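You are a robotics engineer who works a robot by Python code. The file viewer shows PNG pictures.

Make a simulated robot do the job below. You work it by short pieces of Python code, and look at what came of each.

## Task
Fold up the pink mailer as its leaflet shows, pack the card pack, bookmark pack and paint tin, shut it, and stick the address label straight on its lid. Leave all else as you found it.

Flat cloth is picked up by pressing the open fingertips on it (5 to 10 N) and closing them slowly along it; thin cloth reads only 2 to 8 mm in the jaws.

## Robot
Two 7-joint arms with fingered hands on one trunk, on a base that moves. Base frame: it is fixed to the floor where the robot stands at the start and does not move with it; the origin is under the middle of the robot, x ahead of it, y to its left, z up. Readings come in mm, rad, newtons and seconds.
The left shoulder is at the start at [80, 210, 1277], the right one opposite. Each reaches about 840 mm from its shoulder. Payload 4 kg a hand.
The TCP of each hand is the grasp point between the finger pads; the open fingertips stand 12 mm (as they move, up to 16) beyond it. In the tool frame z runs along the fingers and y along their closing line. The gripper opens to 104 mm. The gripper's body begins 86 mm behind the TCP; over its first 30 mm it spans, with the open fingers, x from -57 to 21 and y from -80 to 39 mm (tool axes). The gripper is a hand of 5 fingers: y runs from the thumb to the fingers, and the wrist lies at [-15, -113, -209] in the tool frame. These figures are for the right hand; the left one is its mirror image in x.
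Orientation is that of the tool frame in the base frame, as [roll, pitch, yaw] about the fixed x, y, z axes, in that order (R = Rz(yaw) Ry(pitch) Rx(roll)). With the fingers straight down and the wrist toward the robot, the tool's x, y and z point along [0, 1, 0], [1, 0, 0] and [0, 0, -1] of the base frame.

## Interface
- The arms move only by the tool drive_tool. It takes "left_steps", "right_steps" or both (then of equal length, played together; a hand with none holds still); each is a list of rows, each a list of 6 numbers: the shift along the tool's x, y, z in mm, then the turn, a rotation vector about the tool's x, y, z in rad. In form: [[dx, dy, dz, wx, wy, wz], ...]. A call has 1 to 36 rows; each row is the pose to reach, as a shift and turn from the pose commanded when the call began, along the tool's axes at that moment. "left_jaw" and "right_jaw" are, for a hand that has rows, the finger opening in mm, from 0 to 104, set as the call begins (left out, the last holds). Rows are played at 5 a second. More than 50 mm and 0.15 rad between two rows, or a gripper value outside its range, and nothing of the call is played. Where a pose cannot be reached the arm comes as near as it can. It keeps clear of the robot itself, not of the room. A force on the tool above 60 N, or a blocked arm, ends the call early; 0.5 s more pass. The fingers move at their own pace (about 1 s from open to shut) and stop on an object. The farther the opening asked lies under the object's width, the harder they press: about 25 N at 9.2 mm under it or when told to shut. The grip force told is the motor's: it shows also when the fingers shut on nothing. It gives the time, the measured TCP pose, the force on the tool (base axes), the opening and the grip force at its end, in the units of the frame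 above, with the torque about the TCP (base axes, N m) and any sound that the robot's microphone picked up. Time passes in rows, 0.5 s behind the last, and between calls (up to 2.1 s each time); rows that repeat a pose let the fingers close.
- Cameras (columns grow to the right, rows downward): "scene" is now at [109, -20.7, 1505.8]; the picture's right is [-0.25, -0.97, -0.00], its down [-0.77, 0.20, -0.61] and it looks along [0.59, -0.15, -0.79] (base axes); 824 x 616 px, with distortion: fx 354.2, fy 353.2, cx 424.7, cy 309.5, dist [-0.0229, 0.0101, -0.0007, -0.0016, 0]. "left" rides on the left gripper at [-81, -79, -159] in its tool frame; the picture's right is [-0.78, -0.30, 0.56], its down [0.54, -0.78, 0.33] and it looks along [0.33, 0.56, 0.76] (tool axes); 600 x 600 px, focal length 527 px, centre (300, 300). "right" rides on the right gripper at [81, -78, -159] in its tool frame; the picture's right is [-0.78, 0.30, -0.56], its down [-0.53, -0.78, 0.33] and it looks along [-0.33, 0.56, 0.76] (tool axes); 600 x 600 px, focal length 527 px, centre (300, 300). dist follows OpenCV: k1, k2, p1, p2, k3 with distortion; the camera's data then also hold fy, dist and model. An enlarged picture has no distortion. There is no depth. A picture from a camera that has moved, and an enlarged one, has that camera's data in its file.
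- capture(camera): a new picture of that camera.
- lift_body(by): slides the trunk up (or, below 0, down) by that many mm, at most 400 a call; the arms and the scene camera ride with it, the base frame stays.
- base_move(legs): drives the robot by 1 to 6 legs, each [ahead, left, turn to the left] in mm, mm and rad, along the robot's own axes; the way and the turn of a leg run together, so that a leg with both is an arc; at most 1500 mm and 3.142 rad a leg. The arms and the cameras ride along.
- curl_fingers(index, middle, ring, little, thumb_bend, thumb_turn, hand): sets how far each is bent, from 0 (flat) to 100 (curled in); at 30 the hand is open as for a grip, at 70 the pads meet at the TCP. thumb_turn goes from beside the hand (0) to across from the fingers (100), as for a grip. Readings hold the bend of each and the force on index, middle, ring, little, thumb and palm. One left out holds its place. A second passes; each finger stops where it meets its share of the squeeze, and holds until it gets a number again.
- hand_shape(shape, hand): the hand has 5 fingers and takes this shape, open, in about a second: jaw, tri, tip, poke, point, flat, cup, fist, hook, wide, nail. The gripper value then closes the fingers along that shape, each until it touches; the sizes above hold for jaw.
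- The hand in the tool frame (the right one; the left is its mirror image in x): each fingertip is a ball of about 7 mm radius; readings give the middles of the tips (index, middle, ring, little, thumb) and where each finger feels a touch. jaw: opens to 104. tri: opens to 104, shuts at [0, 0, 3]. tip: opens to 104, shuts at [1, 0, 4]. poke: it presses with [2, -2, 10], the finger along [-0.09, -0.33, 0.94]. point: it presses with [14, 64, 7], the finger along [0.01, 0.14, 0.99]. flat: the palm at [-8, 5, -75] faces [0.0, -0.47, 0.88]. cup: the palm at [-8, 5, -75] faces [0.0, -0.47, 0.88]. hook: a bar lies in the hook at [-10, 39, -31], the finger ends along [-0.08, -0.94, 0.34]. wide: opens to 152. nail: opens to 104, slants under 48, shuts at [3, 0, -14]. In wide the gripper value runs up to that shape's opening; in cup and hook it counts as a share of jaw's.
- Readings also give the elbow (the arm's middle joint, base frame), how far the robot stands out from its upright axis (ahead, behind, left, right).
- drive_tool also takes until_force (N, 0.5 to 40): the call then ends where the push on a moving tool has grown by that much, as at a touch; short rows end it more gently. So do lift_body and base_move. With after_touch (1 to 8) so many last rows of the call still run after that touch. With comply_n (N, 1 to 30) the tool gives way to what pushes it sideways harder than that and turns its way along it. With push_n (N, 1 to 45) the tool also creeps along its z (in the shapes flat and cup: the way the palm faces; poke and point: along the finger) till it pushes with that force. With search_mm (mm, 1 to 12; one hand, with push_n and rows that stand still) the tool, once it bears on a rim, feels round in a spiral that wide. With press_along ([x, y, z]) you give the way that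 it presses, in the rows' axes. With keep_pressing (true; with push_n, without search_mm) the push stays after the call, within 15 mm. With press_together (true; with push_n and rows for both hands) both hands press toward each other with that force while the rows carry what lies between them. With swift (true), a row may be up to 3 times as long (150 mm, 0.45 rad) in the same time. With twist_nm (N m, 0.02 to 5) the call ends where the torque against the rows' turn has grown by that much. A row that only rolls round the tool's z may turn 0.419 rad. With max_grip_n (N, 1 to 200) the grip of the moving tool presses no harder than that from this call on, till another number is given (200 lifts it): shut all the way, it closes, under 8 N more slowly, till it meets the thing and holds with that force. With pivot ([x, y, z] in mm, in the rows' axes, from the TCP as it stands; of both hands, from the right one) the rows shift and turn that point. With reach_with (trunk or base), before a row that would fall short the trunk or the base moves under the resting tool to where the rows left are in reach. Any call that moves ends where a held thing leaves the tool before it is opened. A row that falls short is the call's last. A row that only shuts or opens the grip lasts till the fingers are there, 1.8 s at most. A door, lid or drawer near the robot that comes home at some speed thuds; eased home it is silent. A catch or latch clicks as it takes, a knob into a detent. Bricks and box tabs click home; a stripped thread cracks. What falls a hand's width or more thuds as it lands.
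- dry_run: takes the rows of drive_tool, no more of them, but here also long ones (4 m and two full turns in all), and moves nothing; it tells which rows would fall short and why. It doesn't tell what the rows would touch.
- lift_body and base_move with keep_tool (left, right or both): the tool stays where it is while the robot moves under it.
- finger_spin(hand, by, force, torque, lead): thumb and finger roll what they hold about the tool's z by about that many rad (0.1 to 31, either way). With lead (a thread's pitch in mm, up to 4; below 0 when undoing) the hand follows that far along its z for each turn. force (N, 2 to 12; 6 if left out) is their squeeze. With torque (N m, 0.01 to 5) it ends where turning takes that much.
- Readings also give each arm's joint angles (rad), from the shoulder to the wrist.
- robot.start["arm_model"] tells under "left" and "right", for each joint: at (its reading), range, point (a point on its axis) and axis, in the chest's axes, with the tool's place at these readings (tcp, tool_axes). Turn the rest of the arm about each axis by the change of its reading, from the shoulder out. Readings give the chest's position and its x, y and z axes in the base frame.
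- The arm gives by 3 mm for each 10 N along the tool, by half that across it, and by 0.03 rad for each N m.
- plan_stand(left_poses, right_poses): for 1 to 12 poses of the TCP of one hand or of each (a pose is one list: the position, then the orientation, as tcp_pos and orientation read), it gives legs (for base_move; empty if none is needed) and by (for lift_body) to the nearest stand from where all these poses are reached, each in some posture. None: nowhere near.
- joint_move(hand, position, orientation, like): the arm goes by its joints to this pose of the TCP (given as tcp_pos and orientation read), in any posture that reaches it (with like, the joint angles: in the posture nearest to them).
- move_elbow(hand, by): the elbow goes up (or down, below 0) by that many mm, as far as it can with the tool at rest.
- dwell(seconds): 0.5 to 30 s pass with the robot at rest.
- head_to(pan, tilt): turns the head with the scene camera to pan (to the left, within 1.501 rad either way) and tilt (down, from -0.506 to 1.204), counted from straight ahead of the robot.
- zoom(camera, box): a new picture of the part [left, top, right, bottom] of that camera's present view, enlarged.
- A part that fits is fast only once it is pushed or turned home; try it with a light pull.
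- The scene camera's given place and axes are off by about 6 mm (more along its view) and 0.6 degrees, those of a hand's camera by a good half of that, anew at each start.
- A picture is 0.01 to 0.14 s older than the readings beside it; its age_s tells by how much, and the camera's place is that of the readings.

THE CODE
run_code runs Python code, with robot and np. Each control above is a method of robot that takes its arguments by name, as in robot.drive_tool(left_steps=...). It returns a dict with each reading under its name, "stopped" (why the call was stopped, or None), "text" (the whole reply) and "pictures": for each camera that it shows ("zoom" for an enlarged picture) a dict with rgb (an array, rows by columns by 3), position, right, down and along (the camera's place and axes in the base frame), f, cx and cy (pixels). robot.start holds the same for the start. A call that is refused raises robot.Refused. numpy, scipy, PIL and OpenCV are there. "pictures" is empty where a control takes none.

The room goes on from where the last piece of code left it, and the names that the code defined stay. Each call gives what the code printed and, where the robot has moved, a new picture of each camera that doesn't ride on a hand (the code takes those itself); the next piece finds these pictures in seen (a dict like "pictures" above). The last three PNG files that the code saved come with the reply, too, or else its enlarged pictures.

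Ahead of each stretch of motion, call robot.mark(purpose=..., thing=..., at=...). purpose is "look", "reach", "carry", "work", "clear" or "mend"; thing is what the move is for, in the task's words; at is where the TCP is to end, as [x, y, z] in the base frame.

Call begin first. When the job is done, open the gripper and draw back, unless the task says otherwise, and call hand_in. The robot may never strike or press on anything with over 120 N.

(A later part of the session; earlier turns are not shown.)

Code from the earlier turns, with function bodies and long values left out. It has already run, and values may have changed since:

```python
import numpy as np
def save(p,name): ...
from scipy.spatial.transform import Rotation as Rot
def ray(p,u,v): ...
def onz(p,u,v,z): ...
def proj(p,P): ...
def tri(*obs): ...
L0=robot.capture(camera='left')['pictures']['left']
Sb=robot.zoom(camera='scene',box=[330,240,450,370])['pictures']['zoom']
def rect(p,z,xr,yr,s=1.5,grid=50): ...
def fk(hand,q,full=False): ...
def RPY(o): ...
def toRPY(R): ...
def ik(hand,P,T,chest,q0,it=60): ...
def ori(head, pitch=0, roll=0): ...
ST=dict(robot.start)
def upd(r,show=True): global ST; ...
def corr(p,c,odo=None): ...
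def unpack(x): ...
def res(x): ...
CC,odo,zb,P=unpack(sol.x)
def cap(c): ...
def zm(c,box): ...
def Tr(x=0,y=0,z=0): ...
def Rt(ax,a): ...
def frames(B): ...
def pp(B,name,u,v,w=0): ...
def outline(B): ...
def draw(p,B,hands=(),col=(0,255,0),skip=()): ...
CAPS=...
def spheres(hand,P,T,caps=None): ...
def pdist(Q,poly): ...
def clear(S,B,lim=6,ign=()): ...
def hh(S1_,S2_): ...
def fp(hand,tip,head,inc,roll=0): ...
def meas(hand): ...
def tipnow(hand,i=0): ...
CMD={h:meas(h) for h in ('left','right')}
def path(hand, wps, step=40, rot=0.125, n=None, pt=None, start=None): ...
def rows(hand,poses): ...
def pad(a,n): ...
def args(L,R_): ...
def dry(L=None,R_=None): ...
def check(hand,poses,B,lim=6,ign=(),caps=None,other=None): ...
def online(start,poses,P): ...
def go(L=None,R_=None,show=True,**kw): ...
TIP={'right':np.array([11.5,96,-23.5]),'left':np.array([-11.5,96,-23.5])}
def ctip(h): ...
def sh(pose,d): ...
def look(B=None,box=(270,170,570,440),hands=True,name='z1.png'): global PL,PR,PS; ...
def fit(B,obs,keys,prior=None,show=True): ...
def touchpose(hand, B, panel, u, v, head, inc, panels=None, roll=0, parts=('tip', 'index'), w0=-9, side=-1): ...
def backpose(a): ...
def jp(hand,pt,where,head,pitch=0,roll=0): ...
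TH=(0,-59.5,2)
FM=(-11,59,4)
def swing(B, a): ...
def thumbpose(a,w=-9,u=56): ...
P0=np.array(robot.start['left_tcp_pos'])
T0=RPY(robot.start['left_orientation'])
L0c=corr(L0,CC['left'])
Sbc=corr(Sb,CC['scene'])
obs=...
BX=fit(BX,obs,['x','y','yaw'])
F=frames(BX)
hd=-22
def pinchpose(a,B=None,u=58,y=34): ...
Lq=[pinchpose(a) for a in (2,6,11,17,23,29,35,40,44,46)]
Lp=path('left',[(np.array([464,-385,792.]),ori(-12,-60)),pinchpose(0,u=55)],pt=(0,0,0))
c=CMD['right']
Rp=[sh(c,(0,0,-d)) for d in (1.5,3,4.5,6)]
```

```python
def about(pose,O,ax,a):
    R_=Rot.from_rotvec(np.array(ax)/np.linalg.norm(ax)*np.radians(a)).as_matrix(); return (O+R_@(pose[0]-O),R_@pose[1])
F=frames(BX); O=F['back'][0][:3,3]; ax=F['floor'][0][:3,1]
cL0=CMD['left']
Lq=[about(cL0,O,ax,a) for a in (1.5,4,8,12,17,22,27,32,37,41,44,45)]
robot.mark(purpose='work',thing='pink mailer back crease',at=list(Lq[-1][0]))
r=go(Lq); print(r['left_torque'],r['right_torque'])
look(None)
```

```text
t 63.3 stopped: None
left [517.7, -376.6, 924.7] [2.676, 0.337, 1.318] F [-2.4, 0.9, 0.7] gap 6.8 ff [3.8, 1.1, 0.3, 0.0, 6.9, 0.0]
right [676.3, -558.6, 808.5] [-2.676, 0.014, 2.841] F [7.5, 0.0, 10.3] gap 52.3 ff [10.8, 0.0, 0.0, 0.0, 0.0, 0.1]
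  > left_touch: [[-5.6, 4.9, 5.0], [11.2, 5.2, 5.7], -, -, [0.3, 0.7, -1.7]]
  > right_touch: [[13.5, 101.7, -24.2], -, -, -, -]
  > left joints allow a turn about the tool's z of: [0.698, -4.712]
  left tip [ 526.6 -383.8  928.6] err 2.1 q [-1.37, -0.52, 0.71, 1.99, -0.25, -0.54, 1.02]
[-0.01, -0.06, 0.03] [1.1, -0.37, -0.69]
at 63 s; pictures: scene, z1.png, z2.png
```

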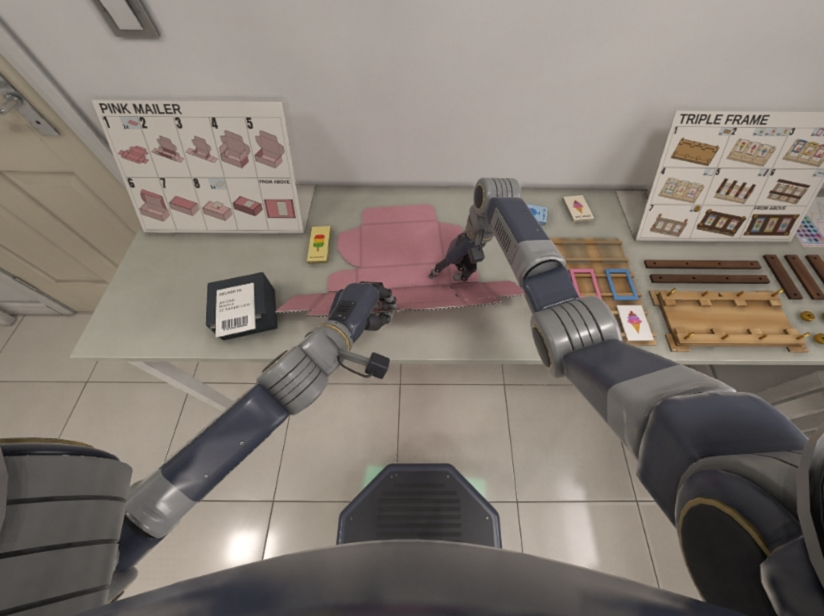

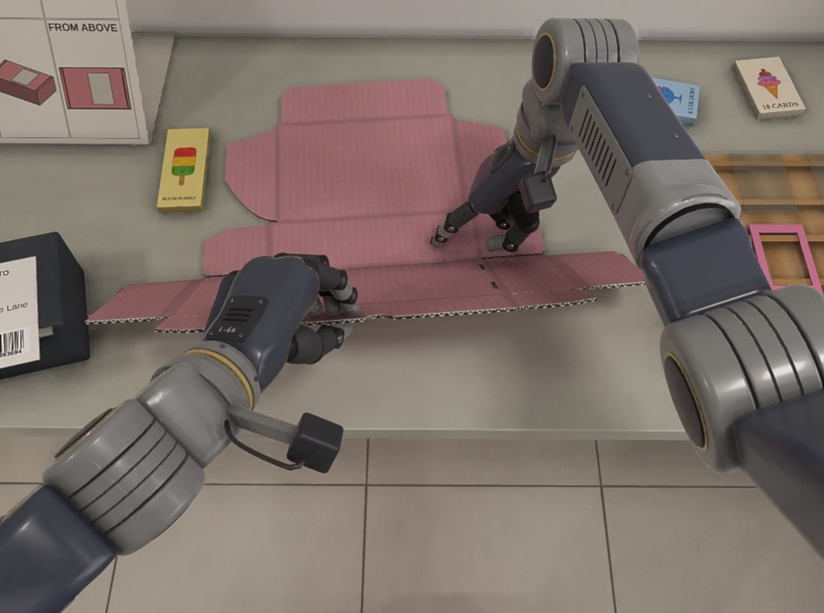

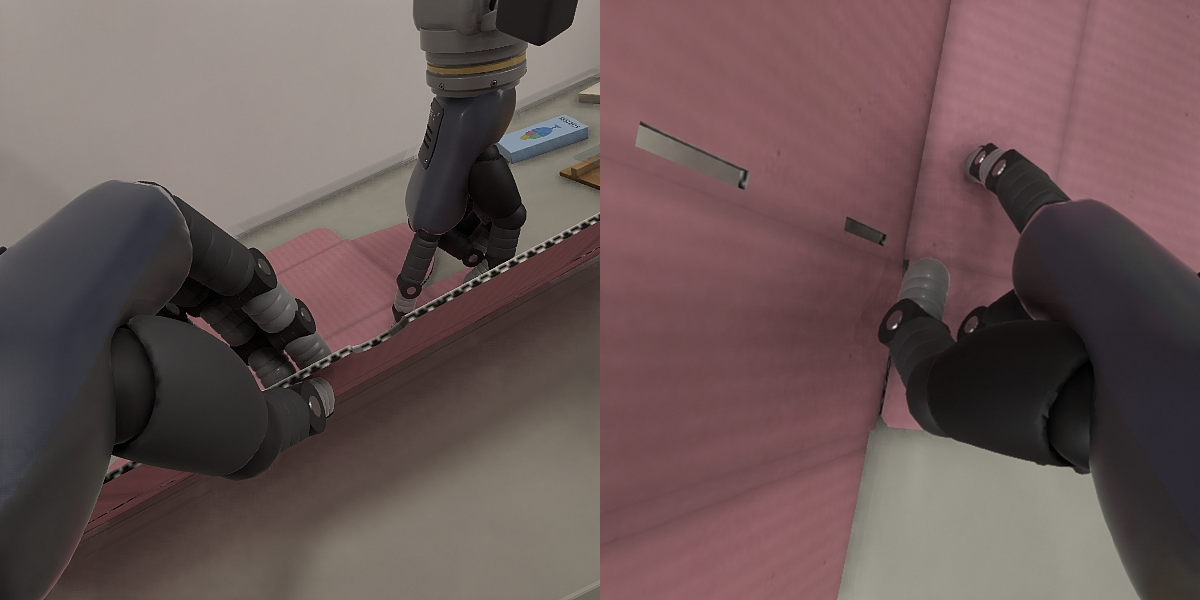

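```python
Bnew=dict(BX,x=520,y=-420,yaw=0)
F0=frames(BX)['floor'][0]
H=np.eye(4);H[:3,:3]=cL0[1];H[:3,3]=cL0[0]; Hloc=np.linalg.inv(F0)@H
def held(B,a): M=swing(B,a)@Hloc; return M[:3,3],M[:3,:3]
def mixB(A,B_,t): return {k:A[k]+(B_[k]-A[k])*t for k in A}
sm=lambda t:3*t*t-2*t**3
ts=np.linspace(0,1,13)[1:]
Lq=[held(BX,45)]*2+[held(mixB(BX,Bnew,sm(min(1,t*1.15))),45-37*sm(t)) for t in ts]
Rq=path('right',[fp('right',(690,-468,830),74,55),fp('right',(700,-560,850),72,46),fp('right',(690,-625,830),76,42)],n=7)
dry(Lq,Rq)
q=np.array(ST['left_joint angles'])
for P,T in Lq[1::2]+Lq[-1:]:
    q,ep,er,mg=ik('left',P,T,ST['chest position'],q,30); print(np.round(q,2).tolist(),round(ep))
```

```text
every row is in reach
left fingertips at the last pose, as now bent (base frame): [[397.0, -395.0, 816.0], [404.0, -380.0, 815.0], [408.0, -364.0, 815.0], [422.0, -351.0, 849.0], [391.0, -387.0, 803.0]]
right fingertips at the last pose, as now bent (base frame): [[690.0, -624.0, 829.0], [688.0, -721.0, 884.0], [703.0, -726.0, 890.0], [715.0, -728.0, 894.0], [670.0, -685.0, 845.0]]
[-1.18, -0.43, 0.62, 1.99, -0.12, -0.53, 0.78] 0
[-1.0, -0.46, 0.44, 1.99, -0.23, -0.43, 0.8] 0
[-0.59, -0.54, 0.09, 1.93, -0.62, -0.13, 0.97] 0
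[-0.01, -0.67, -0.18, 1.77, -0.79, 0.38, 0.81] 0
[0.15, -0.69, -0.18, 1.54, -0.7, 0.77, 0.55] 0
[0.17, -0.62, -0.16, 1.32, -0.62, 1.01, 0.39] 0
[0.15, -0.58, -0.17, 1.23, -0.57, 1.09, 0.32] 0
[0.12, -0.58, -0.16, 1.23, -0.53, 1.08, 0.3] 0
at 63 s; pictures: scene
```

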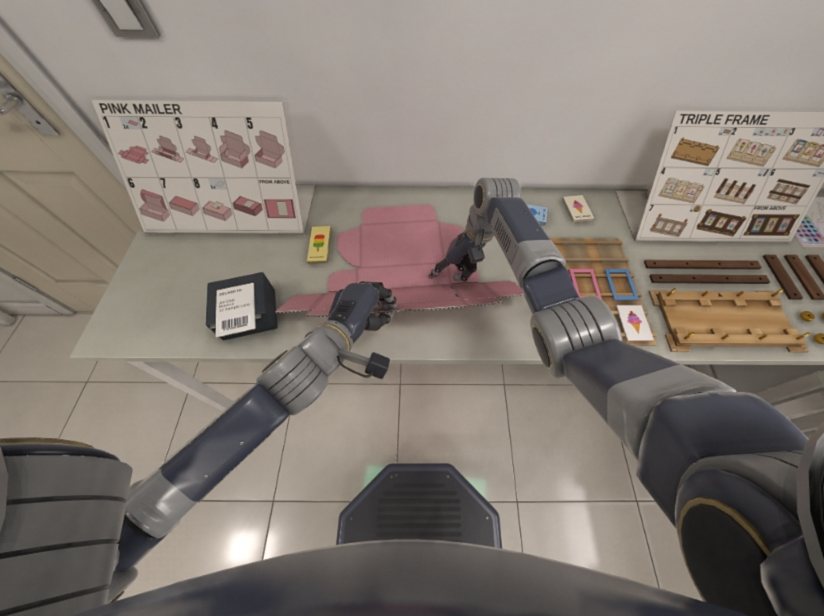

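```python
Lq=[held(BX,45)]*2+[held(mixB(BX,Bnew,sm(min(1,t*1.15))),45-41*sm(t)) for t in ts]
robot.mark(purpose='carry',thing='pink mailer',at=list(Lq[-1][0]))
r=go(Lq,Rq)
look(dict(Bnew,back=30))
```

```text
t 67.6 stopped: None
left [391.9, -387.4, 793.5] [2.018, 0.039, 1.087] F [0.2, 0.9, 0.3] gap 5.8 ff [3.2, 2.0, 1.0, 0.1, 5.8, 0.0]
right [676.0, -724.6, 825.8] [-2.894, 0.001, 2.893] F [0.0, 0.0, -0.3] gap 53.2 ff [0.0, 0.0, 0.0, 0.1, 0.0, 0.0]
  > left_touch: [[-5.5, 4.3, 4.8], [11.4, 4.8, 5.9], [27.5, 3.4, 1.6], -, [0.1, -1.0, -2.0]]
  > left joints allow a turn about the tool's z of: [2.793, -0.175]
  > right joints allow a turn about the tool's z of: [2.967, -0.175]
  left tip [ 395.5 -395.5  801.8] err 3.2 q [0.39, -0.52, -0.18, 1.06, -0.74, 1.3, 0.33]
  right tip [ 689.4 -621.5  828.2] err 4.9 q [0.32, 0.92, -0.17, 0.53, 0.54, -1.44, -1.62]
at 68 s; pictures: scene, z1.png, z2.png
```

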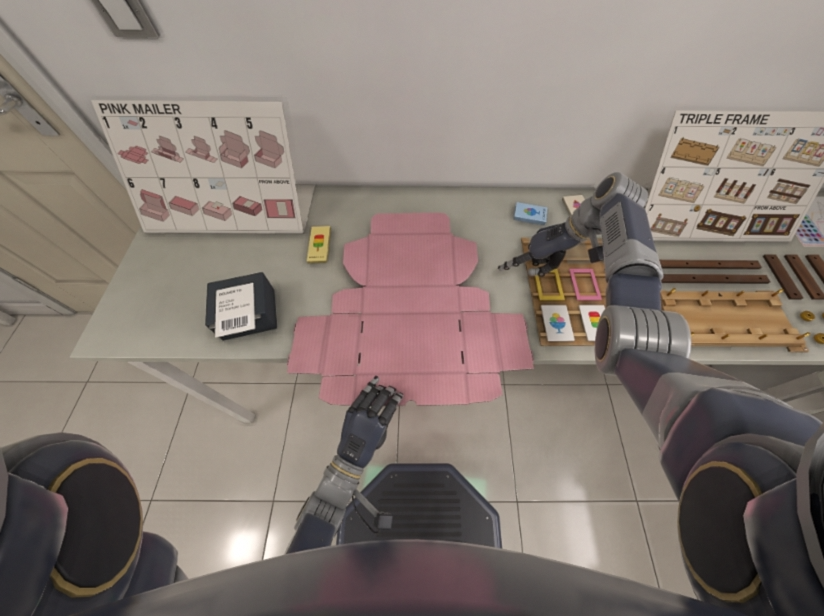

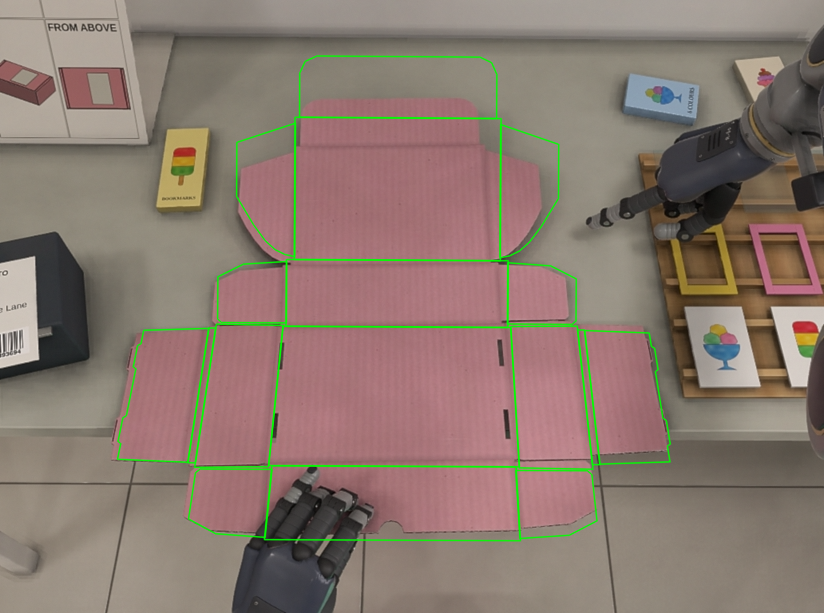

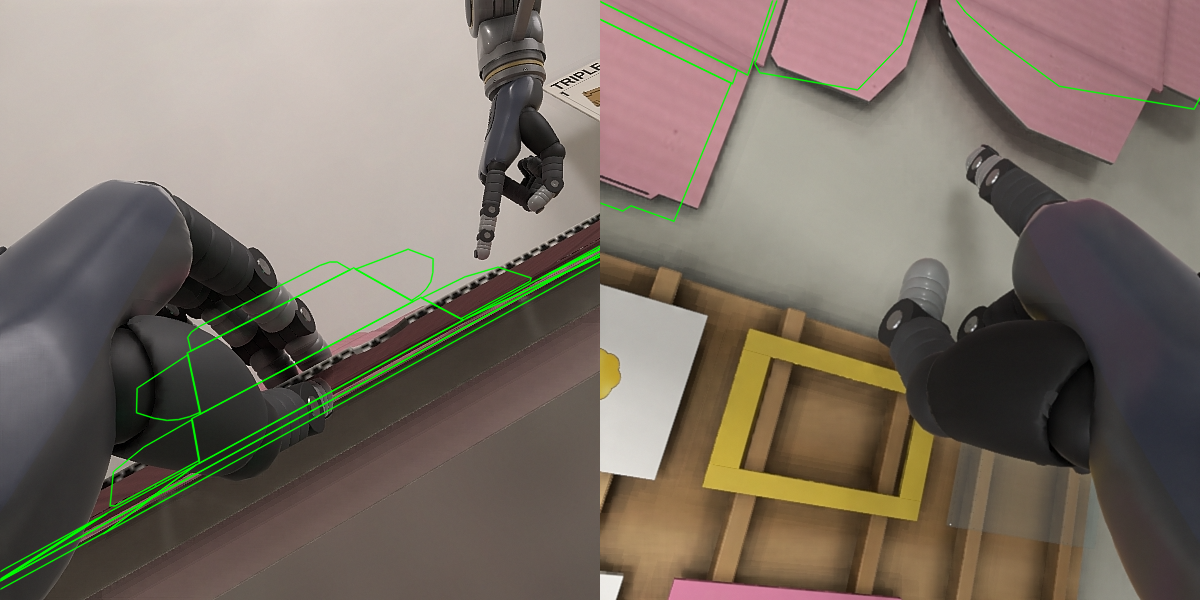

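```python
obs=[(PS,'floor',39,109.3,281,355),(PS,'floor',-39,109.3,275,426),(PS,'floor',39,-109.3,501,352),(PS,'floor',-39,-109.3,507,424),
(PS,'inL',65.5,68.5,111,460),(PS,'inL',65.5,-68.5,134,330),(PS,'inR',65.5,68.5,645,325),(PS,'inR',65.5,-68.5,667,451),
(PS,'wingR',59.5,119,539,167),(PS,'wingL',59.5,119,243,167),(PS,'lid',0,-105,498,262),(PS,'lid',0,105,288,262),(PS,'lid',145,-105,484,145),(PS,'lid',145,105,298,145),
(PR,'inR',65.5,68.5,98,209),(PR,'eBR',70,50,270,100),(PR,'wingR',59.5,64,429,128),(PR,'wingR',59.5,119,514,162),(PS,'front',68,113,519,531)]
Bt=fit(dict(Bnew,back=20),obs,['x','y','yaw','tilt','front','back','lid','z'],{'z':15,'lid':3})
print(pp(Bt,'wingR',59.5,64),pp(Bt,'floor',74,-113),pp(Bt,'floor',-74,-113),pp(Bt,'floor',74,113))
```

```text
{'x': 521.1, 'y': -415.3, 'yaw': 1.0, 'tilt': -1.1, 'front': 5.8, 'back': 9.4, 'lid': -1.4, 'z': 791.4} res [1.1 1.9 0.  0.9 1.2 1.4 0.9 1.6 2.5 1.3 7.  2.5 1.2 2.4 0.7 1.  2.5 4.8 0.9]
[ 728.9 -575.6  806.8] [ 597.2 -527.   789.2] [ 449.3 -529.6  792. ] [ 593.2 -301.   789.3]
at 68 s; pictures: none, as the robot has not moved
```

```python
BX=dict(Bt,tilt=0,front=0,back=10,lid=0,z=783)
tp=(0,-59.5,2); c=CMD['left']; th0=c[0]+c[1]@np.array(tp)
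hold=jp('left',FM,(524,-462,797),-15,2)
Lp=[c,c]+path('left',[jp('left',TH,(355,-385,765),-25,-48),jp('left',TH,(358,-405,805),-20,-22),jp('left',TH,(392,-432,818),-16,-2),hold],pt=tp)
q0=pp(BX,'wingR',72,50)
Rp=path('right',[fp('right',(q0[0],q0[1],790),74,42)],n=6)
check('left',Lp[2:],BX,8,caps=CAPS['jaw'],other=Rp[-1]);check('right',Rp,BX,8);dry(Lp,Rp)
robot.mark(purpose='reach',thing='pink mailer floor',at=list(hold[0]))
r=go(Lp,Rp,left_jaw=104)
look(BX)
```

```text
left 10 rows; near: {('tip', 'floor'): (7.0, 9)} ('other hand', (204, 'fing', 'index', 9))
right 6 rows; near: {('ring', 'tray'): (6.1, 5), ('tip', 'table'): (2.0, 5)} 
every row is in reach
left fingertips at the last pose, as now bent (base frame): [[472.0, -466.0, 797.0], [477.0, -450.0, 796.0], [480.0, -434.0, 801.0], [517.0, -428.0, 812.0], [459.0, -457.0, 799.0]]
right fingertips at the last pose, as now bent (base frame): [[715.0, -586.0, 789.0], [710.0, -684.0, 844.0], [724.0, -689.0, 850.0], [736.0, -692.0, 854.0], [692.0, -648.0, 805.0]]
t 71.1 stopped: None
left [463.3, -456.7, 800.9] [-3.105, 0.005, 1.313] F [-0.3, 0.0, -0.5] gap 103.0 ff [0.0, 0.0, 0.0, 0.1, 0.0, 0.0]
right [698.8, -686.2, 786.8] [-2.898, -0.001, 2.862] F [-0.6, -0.9, -0.3] gap 53.2 ff [0.0, 0.0, 0.0, 0.0, 0.1, 0.0]
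  > left joints allow a turn about the tool's z of: [3.665, -2.793]
  > right joints allow a turn about the tool's z of: [2.618, 0.0]
  left tip [ 516.  -475.9  795.4] err 2.5 q [-0.18, -0.02, -0.58, 1.65, -0.33, -1.1, 0.58]
  right tip [ 715.4 -583.6  789.6] err 3.7 q [0.21, 1.05, -0.14, 0.15, 0.57, -1.19, -1.64]
at 71 s; pictures: scene, z1.png, z2.png
```

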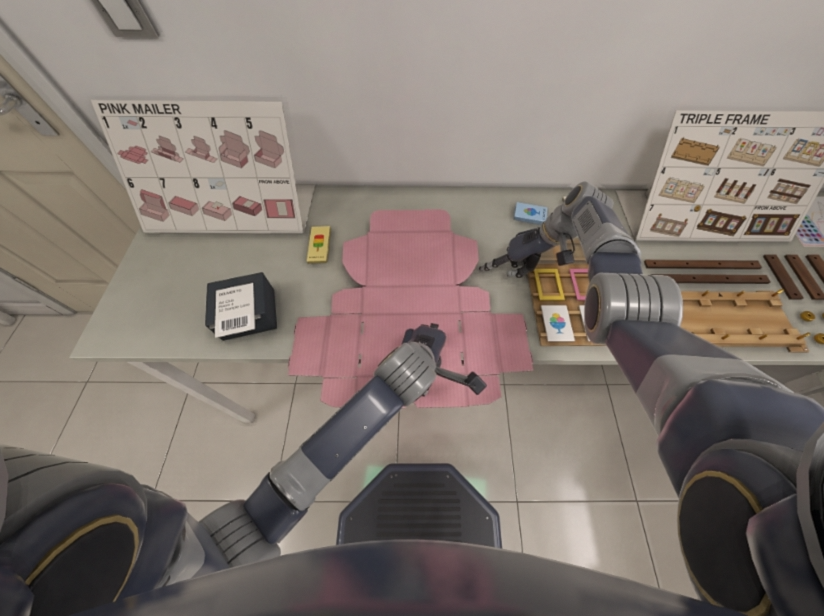

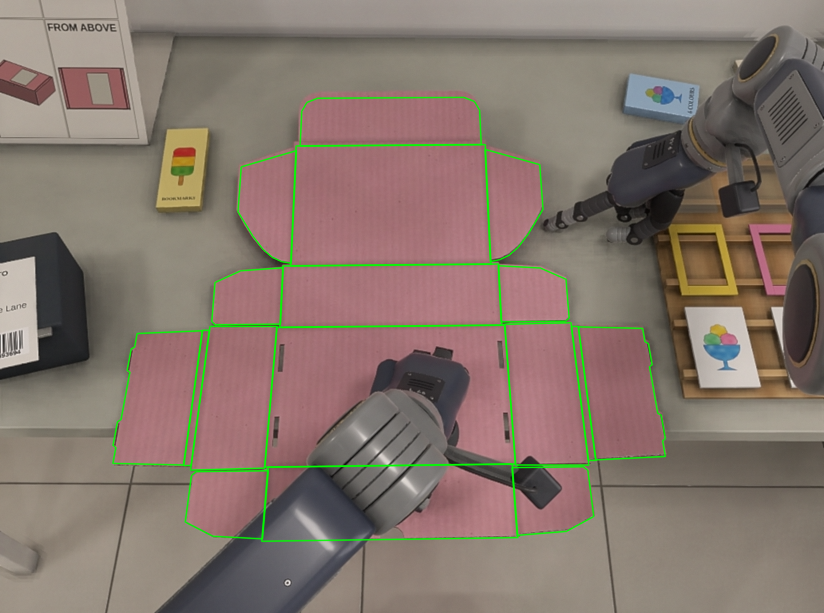

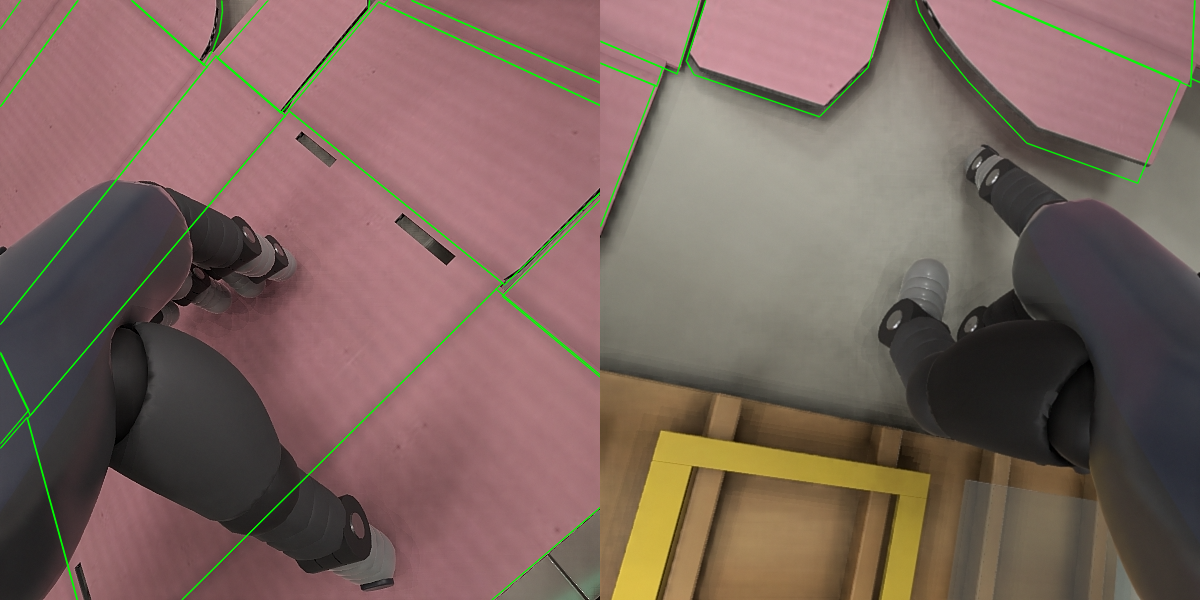

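```python
hold=jp('left',FM,(524,-462,789),-15,5)
robot.mark(purpose='work',thing='pink mailer back wall',at=list(hold[0]))
r=go([hold]*5,None,push_n=18,keep_pressing=True)
CMD['left']=(meas('left')[0],hold[1])
print(tipnow('left',4),tipnow('left',1),ST['left_bend'])
BX=dict(BX,back=12)
def backpose(a):
    B=dict(BX,back=a)
    return touchpose('right',B,'lid',np.interp(a,[20,45,75,110],[42,32,20,10]),-104.5-np.interp(a,[16,30,50,75,100],[38,26,16,8,4]),np.interp(a,[20,46,70,90,120],[70,76,90,99,104]),np.interp(a,[14,60],[40,40]),['lid','wingR','back'])
A=[17,22,30,38,46,54,62,70,78,86,94,102,109,115,120]
Rq=[backpose(a) for a in A]
print([np.round(P+T@TIP['right']) for P,T in Rq])
check('right',Rq,[dict(BX,back=a) for a in A],6); dry(None,Rq)
print(hh(spheres('left',*meas('left'),CAPS['jaw']),spheres('right',*Rq[-1])))
for a in (120,127): check('left',[meas('left')],dict(BX,back=a),20,caps=CAPS['jaw'])
```

```text
t 72.6 stopped: None
left [465.2, -457.5, 796.6] [-3.101, -0.002, 1.314] F [-4.9, 3.2, 20.1] gap 102.1 ff [0.1, 20.9, 0.1, 0.1, 0.0, 0.1]
right [697.4, -686.3, 787.9] [-2.898, 0.0, 2.861] F [-1.0, 1.2, -0.7] gap 53.2 ff [0.0, 0.0, 0.0, 0.0, 0.0, 0.0]
  > left_mean force: [-3.7, 1.9, 18.66]
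  > left_still pressing with: 18
  > left_touch: [-, [9.2, 58.6, 11.1], -, -, -]
  > right_mean force: [0.13, 0.04, -0.2]
  > left joints allow a turn about the tool's z of: [3.491, -2.618]
  left tip [ 517.9 -476.6  790.8] err 1.6 q [-0.19, 0.0, -0.59, 1.61, -0.32, -1.1, 0.59]
[ 408.4 -442.6  797.3] [ 523.3 -461.2  790.2] [31.0, 32.0, 30.0, 33.0, 30.0, 97.0]
[array([ 710., -554.,  790.]), array([ 710., -549.,  795.]), array([ 708., -542.,  804.]), array([ 703., -539.,  815.]), array([ 696., -535.,  826.]), array([ 686., -532.,  838.]), array([ 670., -529.,  850.]), array([ 651., -527.,  859.]), array([ 630., -525.,  865.]), array([ 613., -524.,  867.]), array([ 600., -523.,  866.]), array([ 589., -523.,  863.]), array([ 580., -523.,  860.]), array([ 572., -523.,  857.]), array([ 565., -523.,  855.])]
right 15 rows; near: {('index', 'wingR'): (-0.0, 0), ('tip', 'table'): (2.0, 0), ('palm', 'wingR'): (2.6, 8), ('tip', 'wingR'): (0.0, 10), ('tip', 'lid'): (0.7, 11), ('tip', 'back'): (4.9, 13)} 
every row is in reach
right fingertips at the last pose, as now bent (base frame): [[564.0, -521.0, 853.0], [609.0, -610.0, 905.0], [624.0, -608.0, 911.0], [635.0, -604.0, 915.0], [575.0, -587.0, 868.0]]
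(52, 'fing', 'tip')
left 1 rows; near: {('tip', 'floor'): (0.2, 0), ('fing', 'floor'): (16.0, 0), ('ttip', 'front'): (6.0, 0), ('tip', 'table'): (2.2, 0), ('fing', 'table'): (18.0, 0)} 
left 1 rows; near: {('tip', 'floor'): (0.2, 0), ('fing', 'floor'): (16.0, 0), ('ttip', 'front'): (6.0, 0), ('tip', 'back'): (17.8, 0), ('fing', 'back'): (14.5, 0), ('tip', 'lid'): (17.7, 0), ('fing', 'lid'): (10.3, 0), ('palm', 'lid'): (12.9, 0), ('wrist', 'lid'): (16.1, 0), ('wrist', 'flap'): (6.6, 0), ('tip', 'table'): (2.2, 0), ('fing', 'table'): (18.0, 0)}
at 73 s; pictures: scene
```

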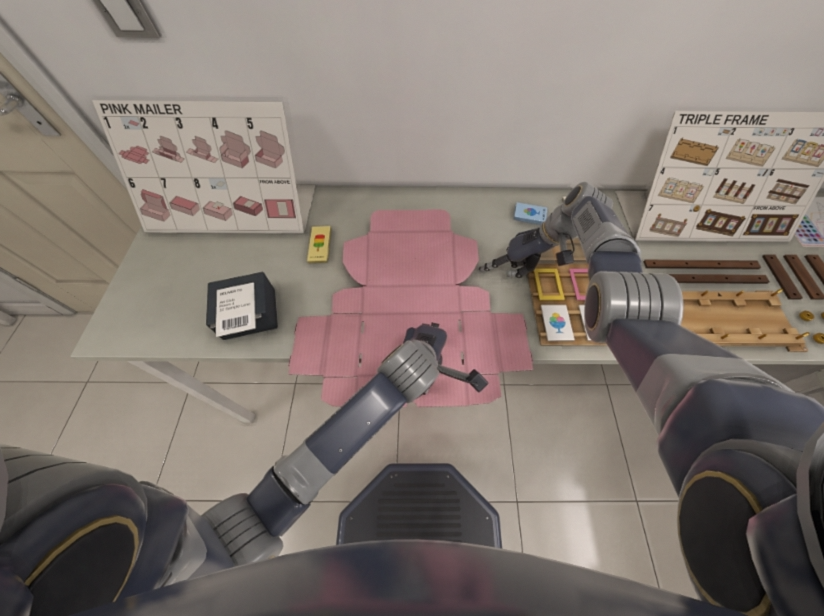

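```python
Rp=[fp('right',(713,-572,789),72,41),fp('right',(711,-561,789),70,40)]+Rq[:6]
robot.mark(purpose='work',thing='pink mailer back wall',at=list(Rq[-1][0]))
r=go(None,Rp)
look(dict(BX,back=54))
```

```text
t 74.8 stopped: None
left [471.0, -456.5, 795.5] [-3.105, -0.004, 1.316] F [3.1, 1.2, 16.0] gap 104.0 ff [0.1, 17.0, 0.1, 0.0, 0.0, 0.0]
right [681.0, -631.8, 830.4] [-2.93, 0.003, 2.977] F [0.3, -0.4, 0.5] gap 50.9 ff [0.0, 0.0, 0.0, 0.0, 0.1, 0.1]
  > left_still pressing with: 18
  > left_touch: [-, [9.8, 69.0, 10.0], -, -, -]
  > right joints allow a turn about the tool's z of: [2.967, -0.349]
  right tip [ 684.8 -532.4  835.1] err 4.4 q [0.17, 0.87, -0.17, 0.6, 0.57, -1.44, -1.53]
at 75 s; pictures: scene, z1.png, z2.png
```

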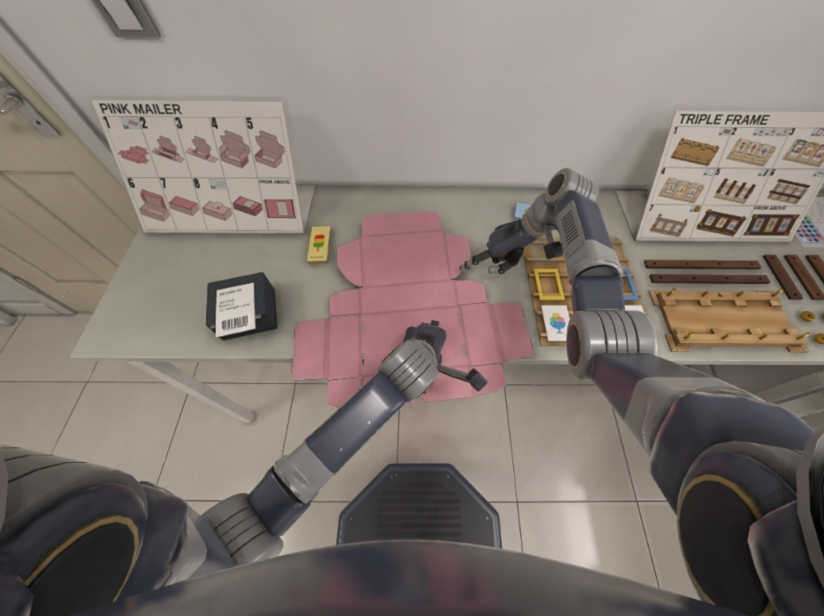

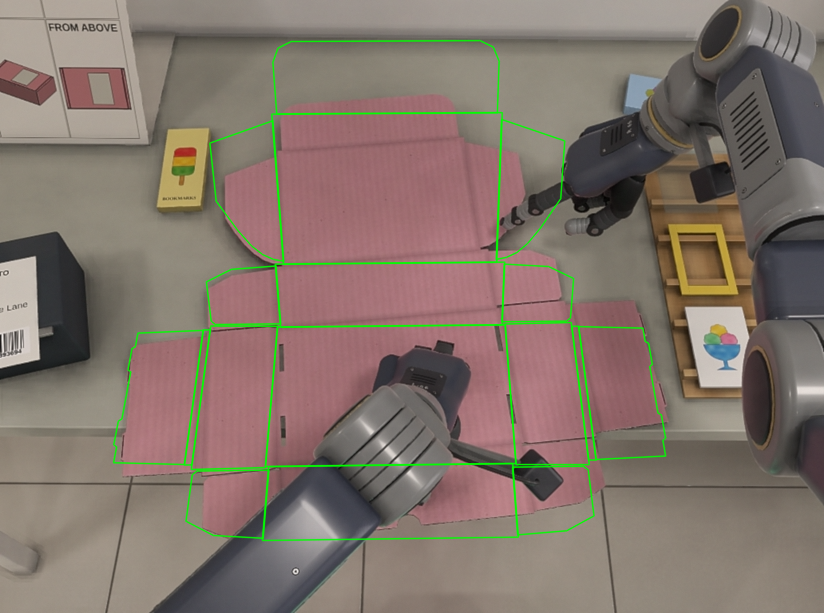

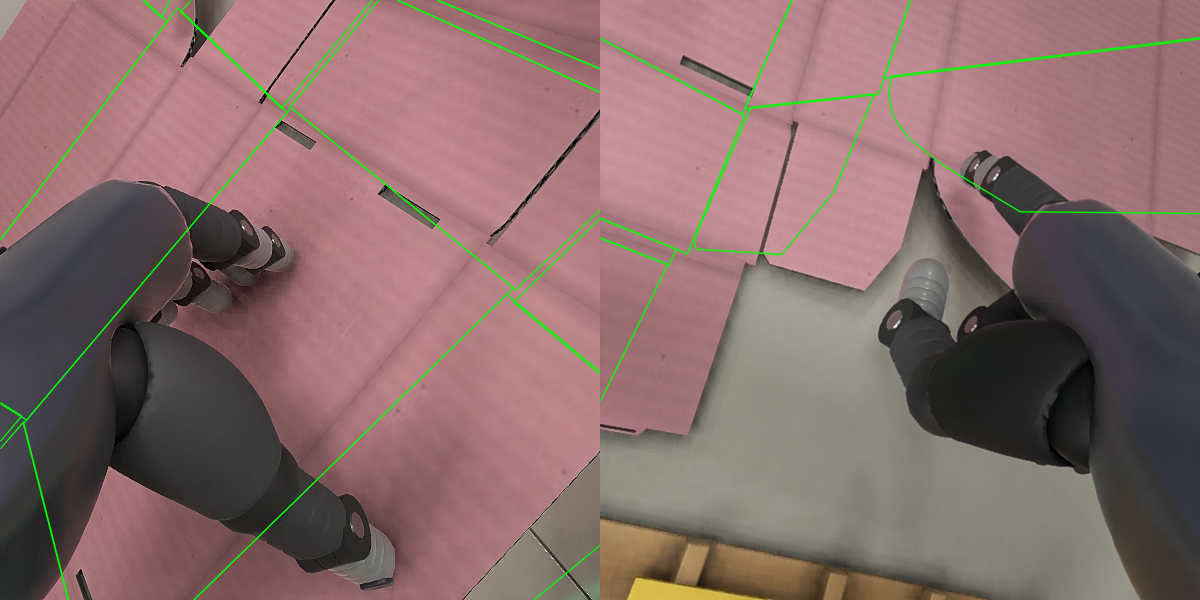

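```python
obs=[(PS,'floor',39,109.3,281,357),(PS,'floor',-39,109.3,283,427),(PS,'floor',39,-109.3,499,338),(PS,'floor',-39,-109.3,512,409),
(PS,'inL',65.5,68.5,122,476),(PS,'inR',65.5,68.5,635,301),(PS,'inR',65.5,-68.5,665,423),
(PS,'wingR',59.5,119,517,152),(PS,'wingL',59.5,119,225,175),(PS,'lid',0,-105,484,248),(PS,'lid',145,-105,461,138),(PS,'lid',145,105,277,152),
(PR,'inR',65.5,68.5,87,435),(PR,'eBR',70,50,264,290),(PR,'lid',0,-105,331,158),(PR,'floor',39,-109.3,116,77),(PL,'floor',-39,-109.3,409,206),(PL,'floor',39,-109.3,296,134),(PL,'lid',0,-105,183,66)]
BX=fit(dict(BX,yaw=6),obs,['x','y','yaw','back','lid','wingR'],{'lid':3,'wingR':3})
print(pp(BX,'wingR',59.5,64),pp(BX,'wingR',59.5,119),pp(BX,'wingR',0,64),pp(BX,'outR',60,-76),pp(BX,'outL',60,76))
for dz in (-100,-140,-180):
  for bx in (0,40):
    ch=np.array(ST['chest position'])+[bx,0,dz]; o=[]
    for tip,hd in (((725,-580,791),72),((735,-505,791),76),((735,-505,791),85)):
        q,ep,er,mg=ik('right',*fp('right',tip,hd,12),ch,ST['right_joint angles']); o.append((round(ep),round(q[3],2),round(mg,2)))
    q,ep,er,mg=ik('left',*CMD['left'],ch,ST['left_joint angles'])
    print(dz,bx,o,'left',round(ep),round(mg,2))
```

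```text
{'x': 531.3, 'y': -417.5, 'yaw': 6.2, 'back': 10.0, 'lid': -4.2, 'wingR': 0.9} res [0.5 3.4 1.  1.6 0.3 1.8 2.5 1.1 0.6 4.1 2.4 0.6 2.  1.9 1.2 1.7 1.2 0.4 0.5]
[ 752.4 -558.4  802.3] [ 806.8 -552.5  807.9] [ 746.  -499.3  801.4] [ 474.8 -600.7  783. ] [ 436.7 -250.8  783. ]
-100 0 [(24, np.float64(0.03), np.float64(0.0)), (60, np.float64(0.03), np.float64(0.0)), (212, np.float64(0.03), np.float64(0.0))] left 0 0.51
-100 40 [(0, np.float64(0.53), np.float64(0.5)), (0, np.float64(0.49), np.float64(0.46)), (61, np.float64(0.03), np.float64(0.0))] left 0 0.49
-140 0 [(0, np.float64(0.34), np.float64(0.3)), (0, np.float64(0.25), np.float64(0.22)), (166, np.float64(0.03), np.float64(0.0))] left 0 0.36
-140 40 [(0, np.float64(0.69), np.float64(0.48)), (0, np.float64(0.66), np.float64(0.54)), (0, np.float64(0.25), np.float64(0.21))] left 0 0.33
-180 0 [(0, np.float64(0.51), np.float64(0.47)), (0, np.float64(0.45), np.float64(0.41)), (63, np.float64(0.03), np.float64(0.0))] left 0 0.21
-180 40 [(0, np.float64(0.81), np.float64(0.43)), (0, np.float64(0.78), np.float64(0.49)), (0, np.float64(0.44), np.float64(0.41))] left 0 0.17
at 75 s; pictures: none, as the robot has not moved
```

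```python
robot.mark(purpose='mend',thing='pink mailer back wall',at=list(fp('right',(742,-595,835),74,14)[0]))
r=upd(robot.lift_body(by=-150,keep_tool='both'))
Rp=path('right',[fp('right',(715,-570,850),77,28),fp('right',(742,-592,850),74,14)])
check('right',Rp,BX,8); dry(None,Rp)
r=go(None,Rp)
r=upd(robot.hand_shape(shape='flat',hand='right'))
print(ST['right_fingertips'],ST['right_bend'],ST['chest position'])
look(BX,(330,130,690,430))
```

```text
t 77.8 stopped: None
left [468.7, -458.4, 796.1] [-3.11, -0.001, 1.309] F [3.0, -2.1, 17.8] gap 104.0 ff [0.0, 18.4, 0.0, 0.0, 0.0, 0.1]
right [680.4, -631.6, 831.3] [-2.932, 0.003, 2.975] F [-0.6, 0.0, 0.4] gap 51.2 ff [0.0, 0.1, 0.1, 0.0, 0.1, 0.1]
  > left_still pressing with: 18
  > left_touch: [-, [9.3, 61.9, 12.0], -, -, -]
right 4 rows; near: {} 
every row is in reach
right fingertips at the last pose, as now bent (base frame): [[741.0, -592.0, 847.0], [732.0, -703.0, 853.0], [746.0, -711.0, 858.0], [757.0, -715.0, 862.0], [719.0, -653.0, 833.0]]
t 79.2 stopped: None
left [468.6, -458.6, 796.0] [-3.108, 0.001, 1.307] F [3.7, -1.5, 18.3] gap 104.0 ff [0.0, 18.4, 0.1, 0.0, 0.0, 0.0]
right [727.1, -679.5, 801.2] [2.897, 0.0, 2.862] F [0.1, 1.0, 0.5] gap 51.3 ff [0.0, 0.0, 0.1, 0.1, 0.1, 0.0]
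  > left_still pressing with: 18
  > left_touch: [-, [10.3, 61.8, 11.5], -, -, -]
  > right joints allow a turn about the tool's z of: [3.316, 0.0]
  right tip [ 740.1 -591.3  848.7] err 3.3 q [0.34, 1.13, 0.06, 0.35, 0.83, -1.58, -1.69]
t 80.0 stopped: None
left [468.7, -458.5, 795.9] [-3.108, -0.001, 1.307] F [3.3, -1.1, 17.5] gap 103.7 ff [0.0, 18.3, 0.1, 0.0, 0.0, 0.0]
right [729.2, -679.2, 800.7] [2.902, -0.001, 2.865] F [-0.3, -0.2, 0.0] gap 0.1 ff [0.0, 0.1, 0.0, 0.0, 0.0, 0.0]
  > left_still pressing with: 18
  > left_touch: [-, [10.2, 62.3, 11.1], -, -, -]
[[11.8, 97.2, -24.7], [-10.9, 99.8, -13.1], [-31.6, 88.1, -15.3], [-57.0, 65.6, -27.1], [41.5, 56.4, -48.3]] [0.0, 5.0, 9.0, 15.0, 33.0, 22.0] [89.6, -434.0, 1127.7]
at 80 s; pictures: scene, z1.png, z2.png
```

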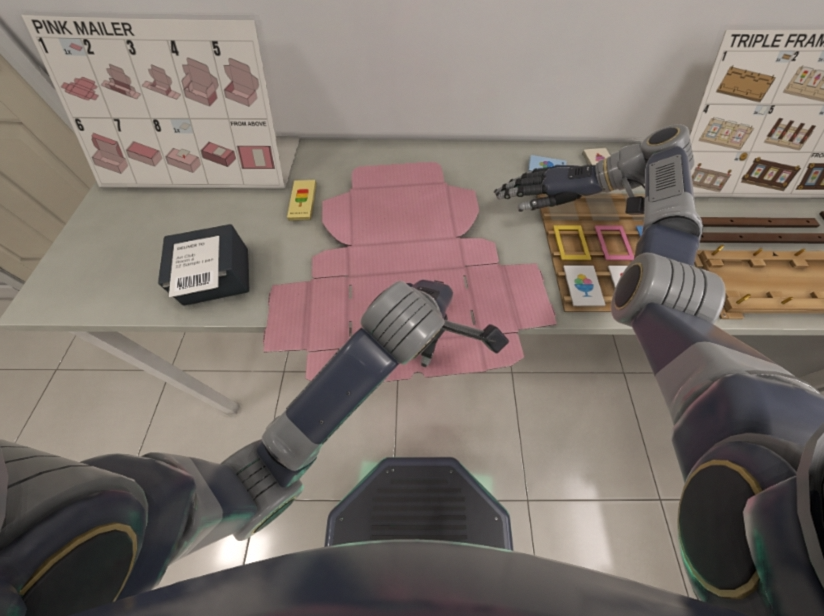

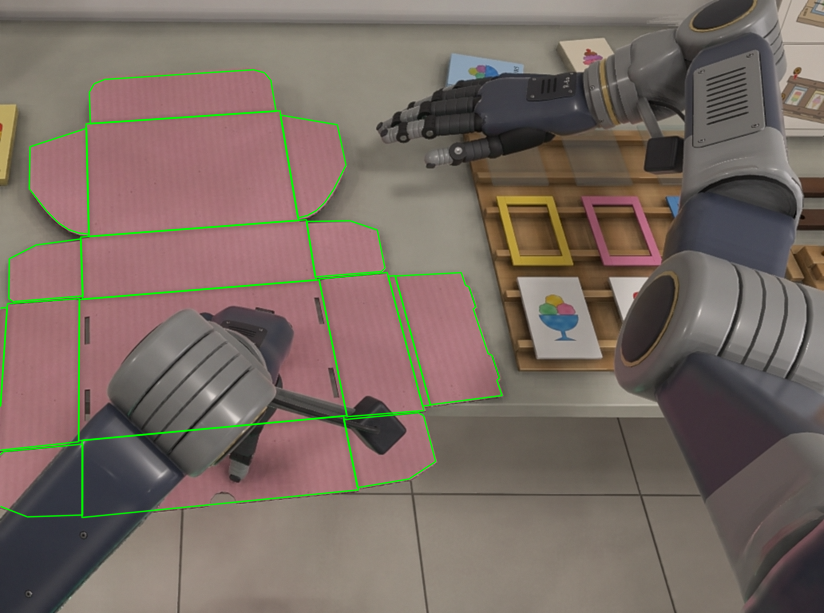

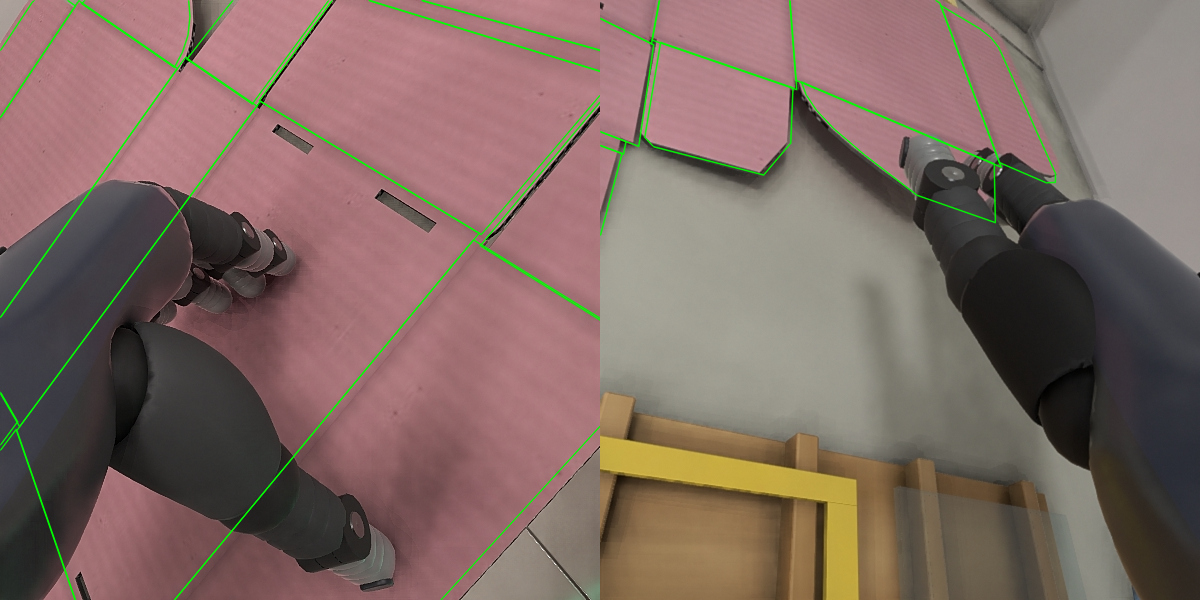

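```python
CAPS['flat']=[('tip',(11.8,97,-25),(11.5,89,-29),7),('index',(11.5,86,-32),(8,18,-67),8.5),('tip2',(-11,106,-20),(-11,98,-24),7),('mid',(-11,95,-26),(-10,20,-66),8.5),
 ('ring',(-32,98,-24),(-28,18,-68),8),('lit',(-55,77,-38),(-46,12,-74),8),('thumb',(41.5,56.4,-48.3),(44,35,-58),8.5),('thumb',(44,35,-58),(37,5,-75),10),('thumb',(37,5,-75),(18,-35,-98),15)]
q0=pp(BX,'wingR',80,70); q1=pp(BX,'wingR',18,74); print(q0,q1)
Rp=path('right',[fp('right',(q0[0]-4,q0[1]-3,812),74,17),fp('right',(q0[0]-4,q0[1],795),74,17)],step=20)
check('right',Rp,BX,8,caps=CAPS['flat'])
Rin=path('right',[fp('right',(q1[0],q1[1],791),74,16)],start=fp('right',(q0[0]-4,q0[1],791),74,17),step=10)
check('right',Rin,BX,8,caps=CAPS['flat']); dry(None,Rp+Rin)
robot.mark(purpose='reach',thing='pink mailer back wall',at=list(Rin[-1][0]))
r=go(None,Rp,False)
r=go(None,path('right',[sh(CMD['right'],(0,0,-10))],step=2.5),until_force=1.5)
print(ST['right_fingertips'],[tipnow('right',i) for i in range(5)])
look(BX,(330,130,690,430))
```

```text
[ 760.5 -578.2  803.3] [ 757.8 -516.1  802.7]
right 3 rows; near: {('tip2', 'table'): (5.5, 2), ('mid', 'table'): (7.8, 2), ('ring', 'table'): (6.9, 2)} 
right 7 rows; near: {('tip', 'wingR'): (-1.1, 3), ('tip', 'table'): (4.7, 0), ('index', 'table'): (7.7, 6), ('tip2', 'table'): (1.5, 0), ('mid', 'table'): (3.7, 3), ('ring', 'table'): (2.9, 0), ('index', 'wingR'): (-8.9, 4), ('tip2', 'wingR'): (4.4, 5), ('mid', 'wingR'): (-9.1, 6), ('ring', 'wingR'): (-4.5, 6), ('lit', 'wingR'): (2.3, 6), ('thumb', 'wingR'): (2.3, 6)} 
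right hand would fall short: row 3, 4 (row 3: joint 4 at its end (1 is at the shoulder); short by 11.0 mm and 0.0 rad; another posture of the arm reaches the last pose; with reach_with the robot looks for a place from which the rows are in reach)
right fingertips at the last pose, as now bent (base frame): [[757.0, -516.0, 788.0], [781.0, -518.0, 777.0], [798.0, -535.0, 776.0], [815.0, -565.0, 784.0], [716.0, -551.0, 802.0]]
t 82.5 stopped: None
left [468.6, -458.4, 795.9] [-3.108, -0.001, 1.309] F [3.9, -1.2, 18.3] gap 104.0 ff [0.0, 18.6, 0.0, 0.0, 0.0, 0.0]
right [740.3, -668.2, 751.5] [2.951, 0.005, 2.853] F [1.0, 0.3, 0.5] gap 0.1 ff [0.1, 0.1, 0.0, 0.0, 0.1, 0.0]
  > left_still pressing with: 18
  > left_touch: [-, [10.1, 61.8, 11.4], -, -, -]
  > right joints allow a turn about the tool's z of: [3.142, 0.0]
  right tip [ 754.6 -577.8  794.1] err 8.3 q [0.31, 1.23, 0.05, 0.03, 0.81, -1.38, -1.83]
[[11.8, 97.2, -24.7], [-10.7, 106.1, -19.4], [-33.3, 97.7, -23.9], [-55.3, 75.9, -35.4], [40.2, 56.4, -47.1]] [array([ 754.6, -577.8,  794.1]), array([ 779. , -574.8,  790.7]), array([ 798. , -590. ,  793.6]), array([ 812.4, -618.9,  800.9]), array([ 714.7, -612.1,  808.2])]
at 83 s; pictures: scene, z1.png, z2.png
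```

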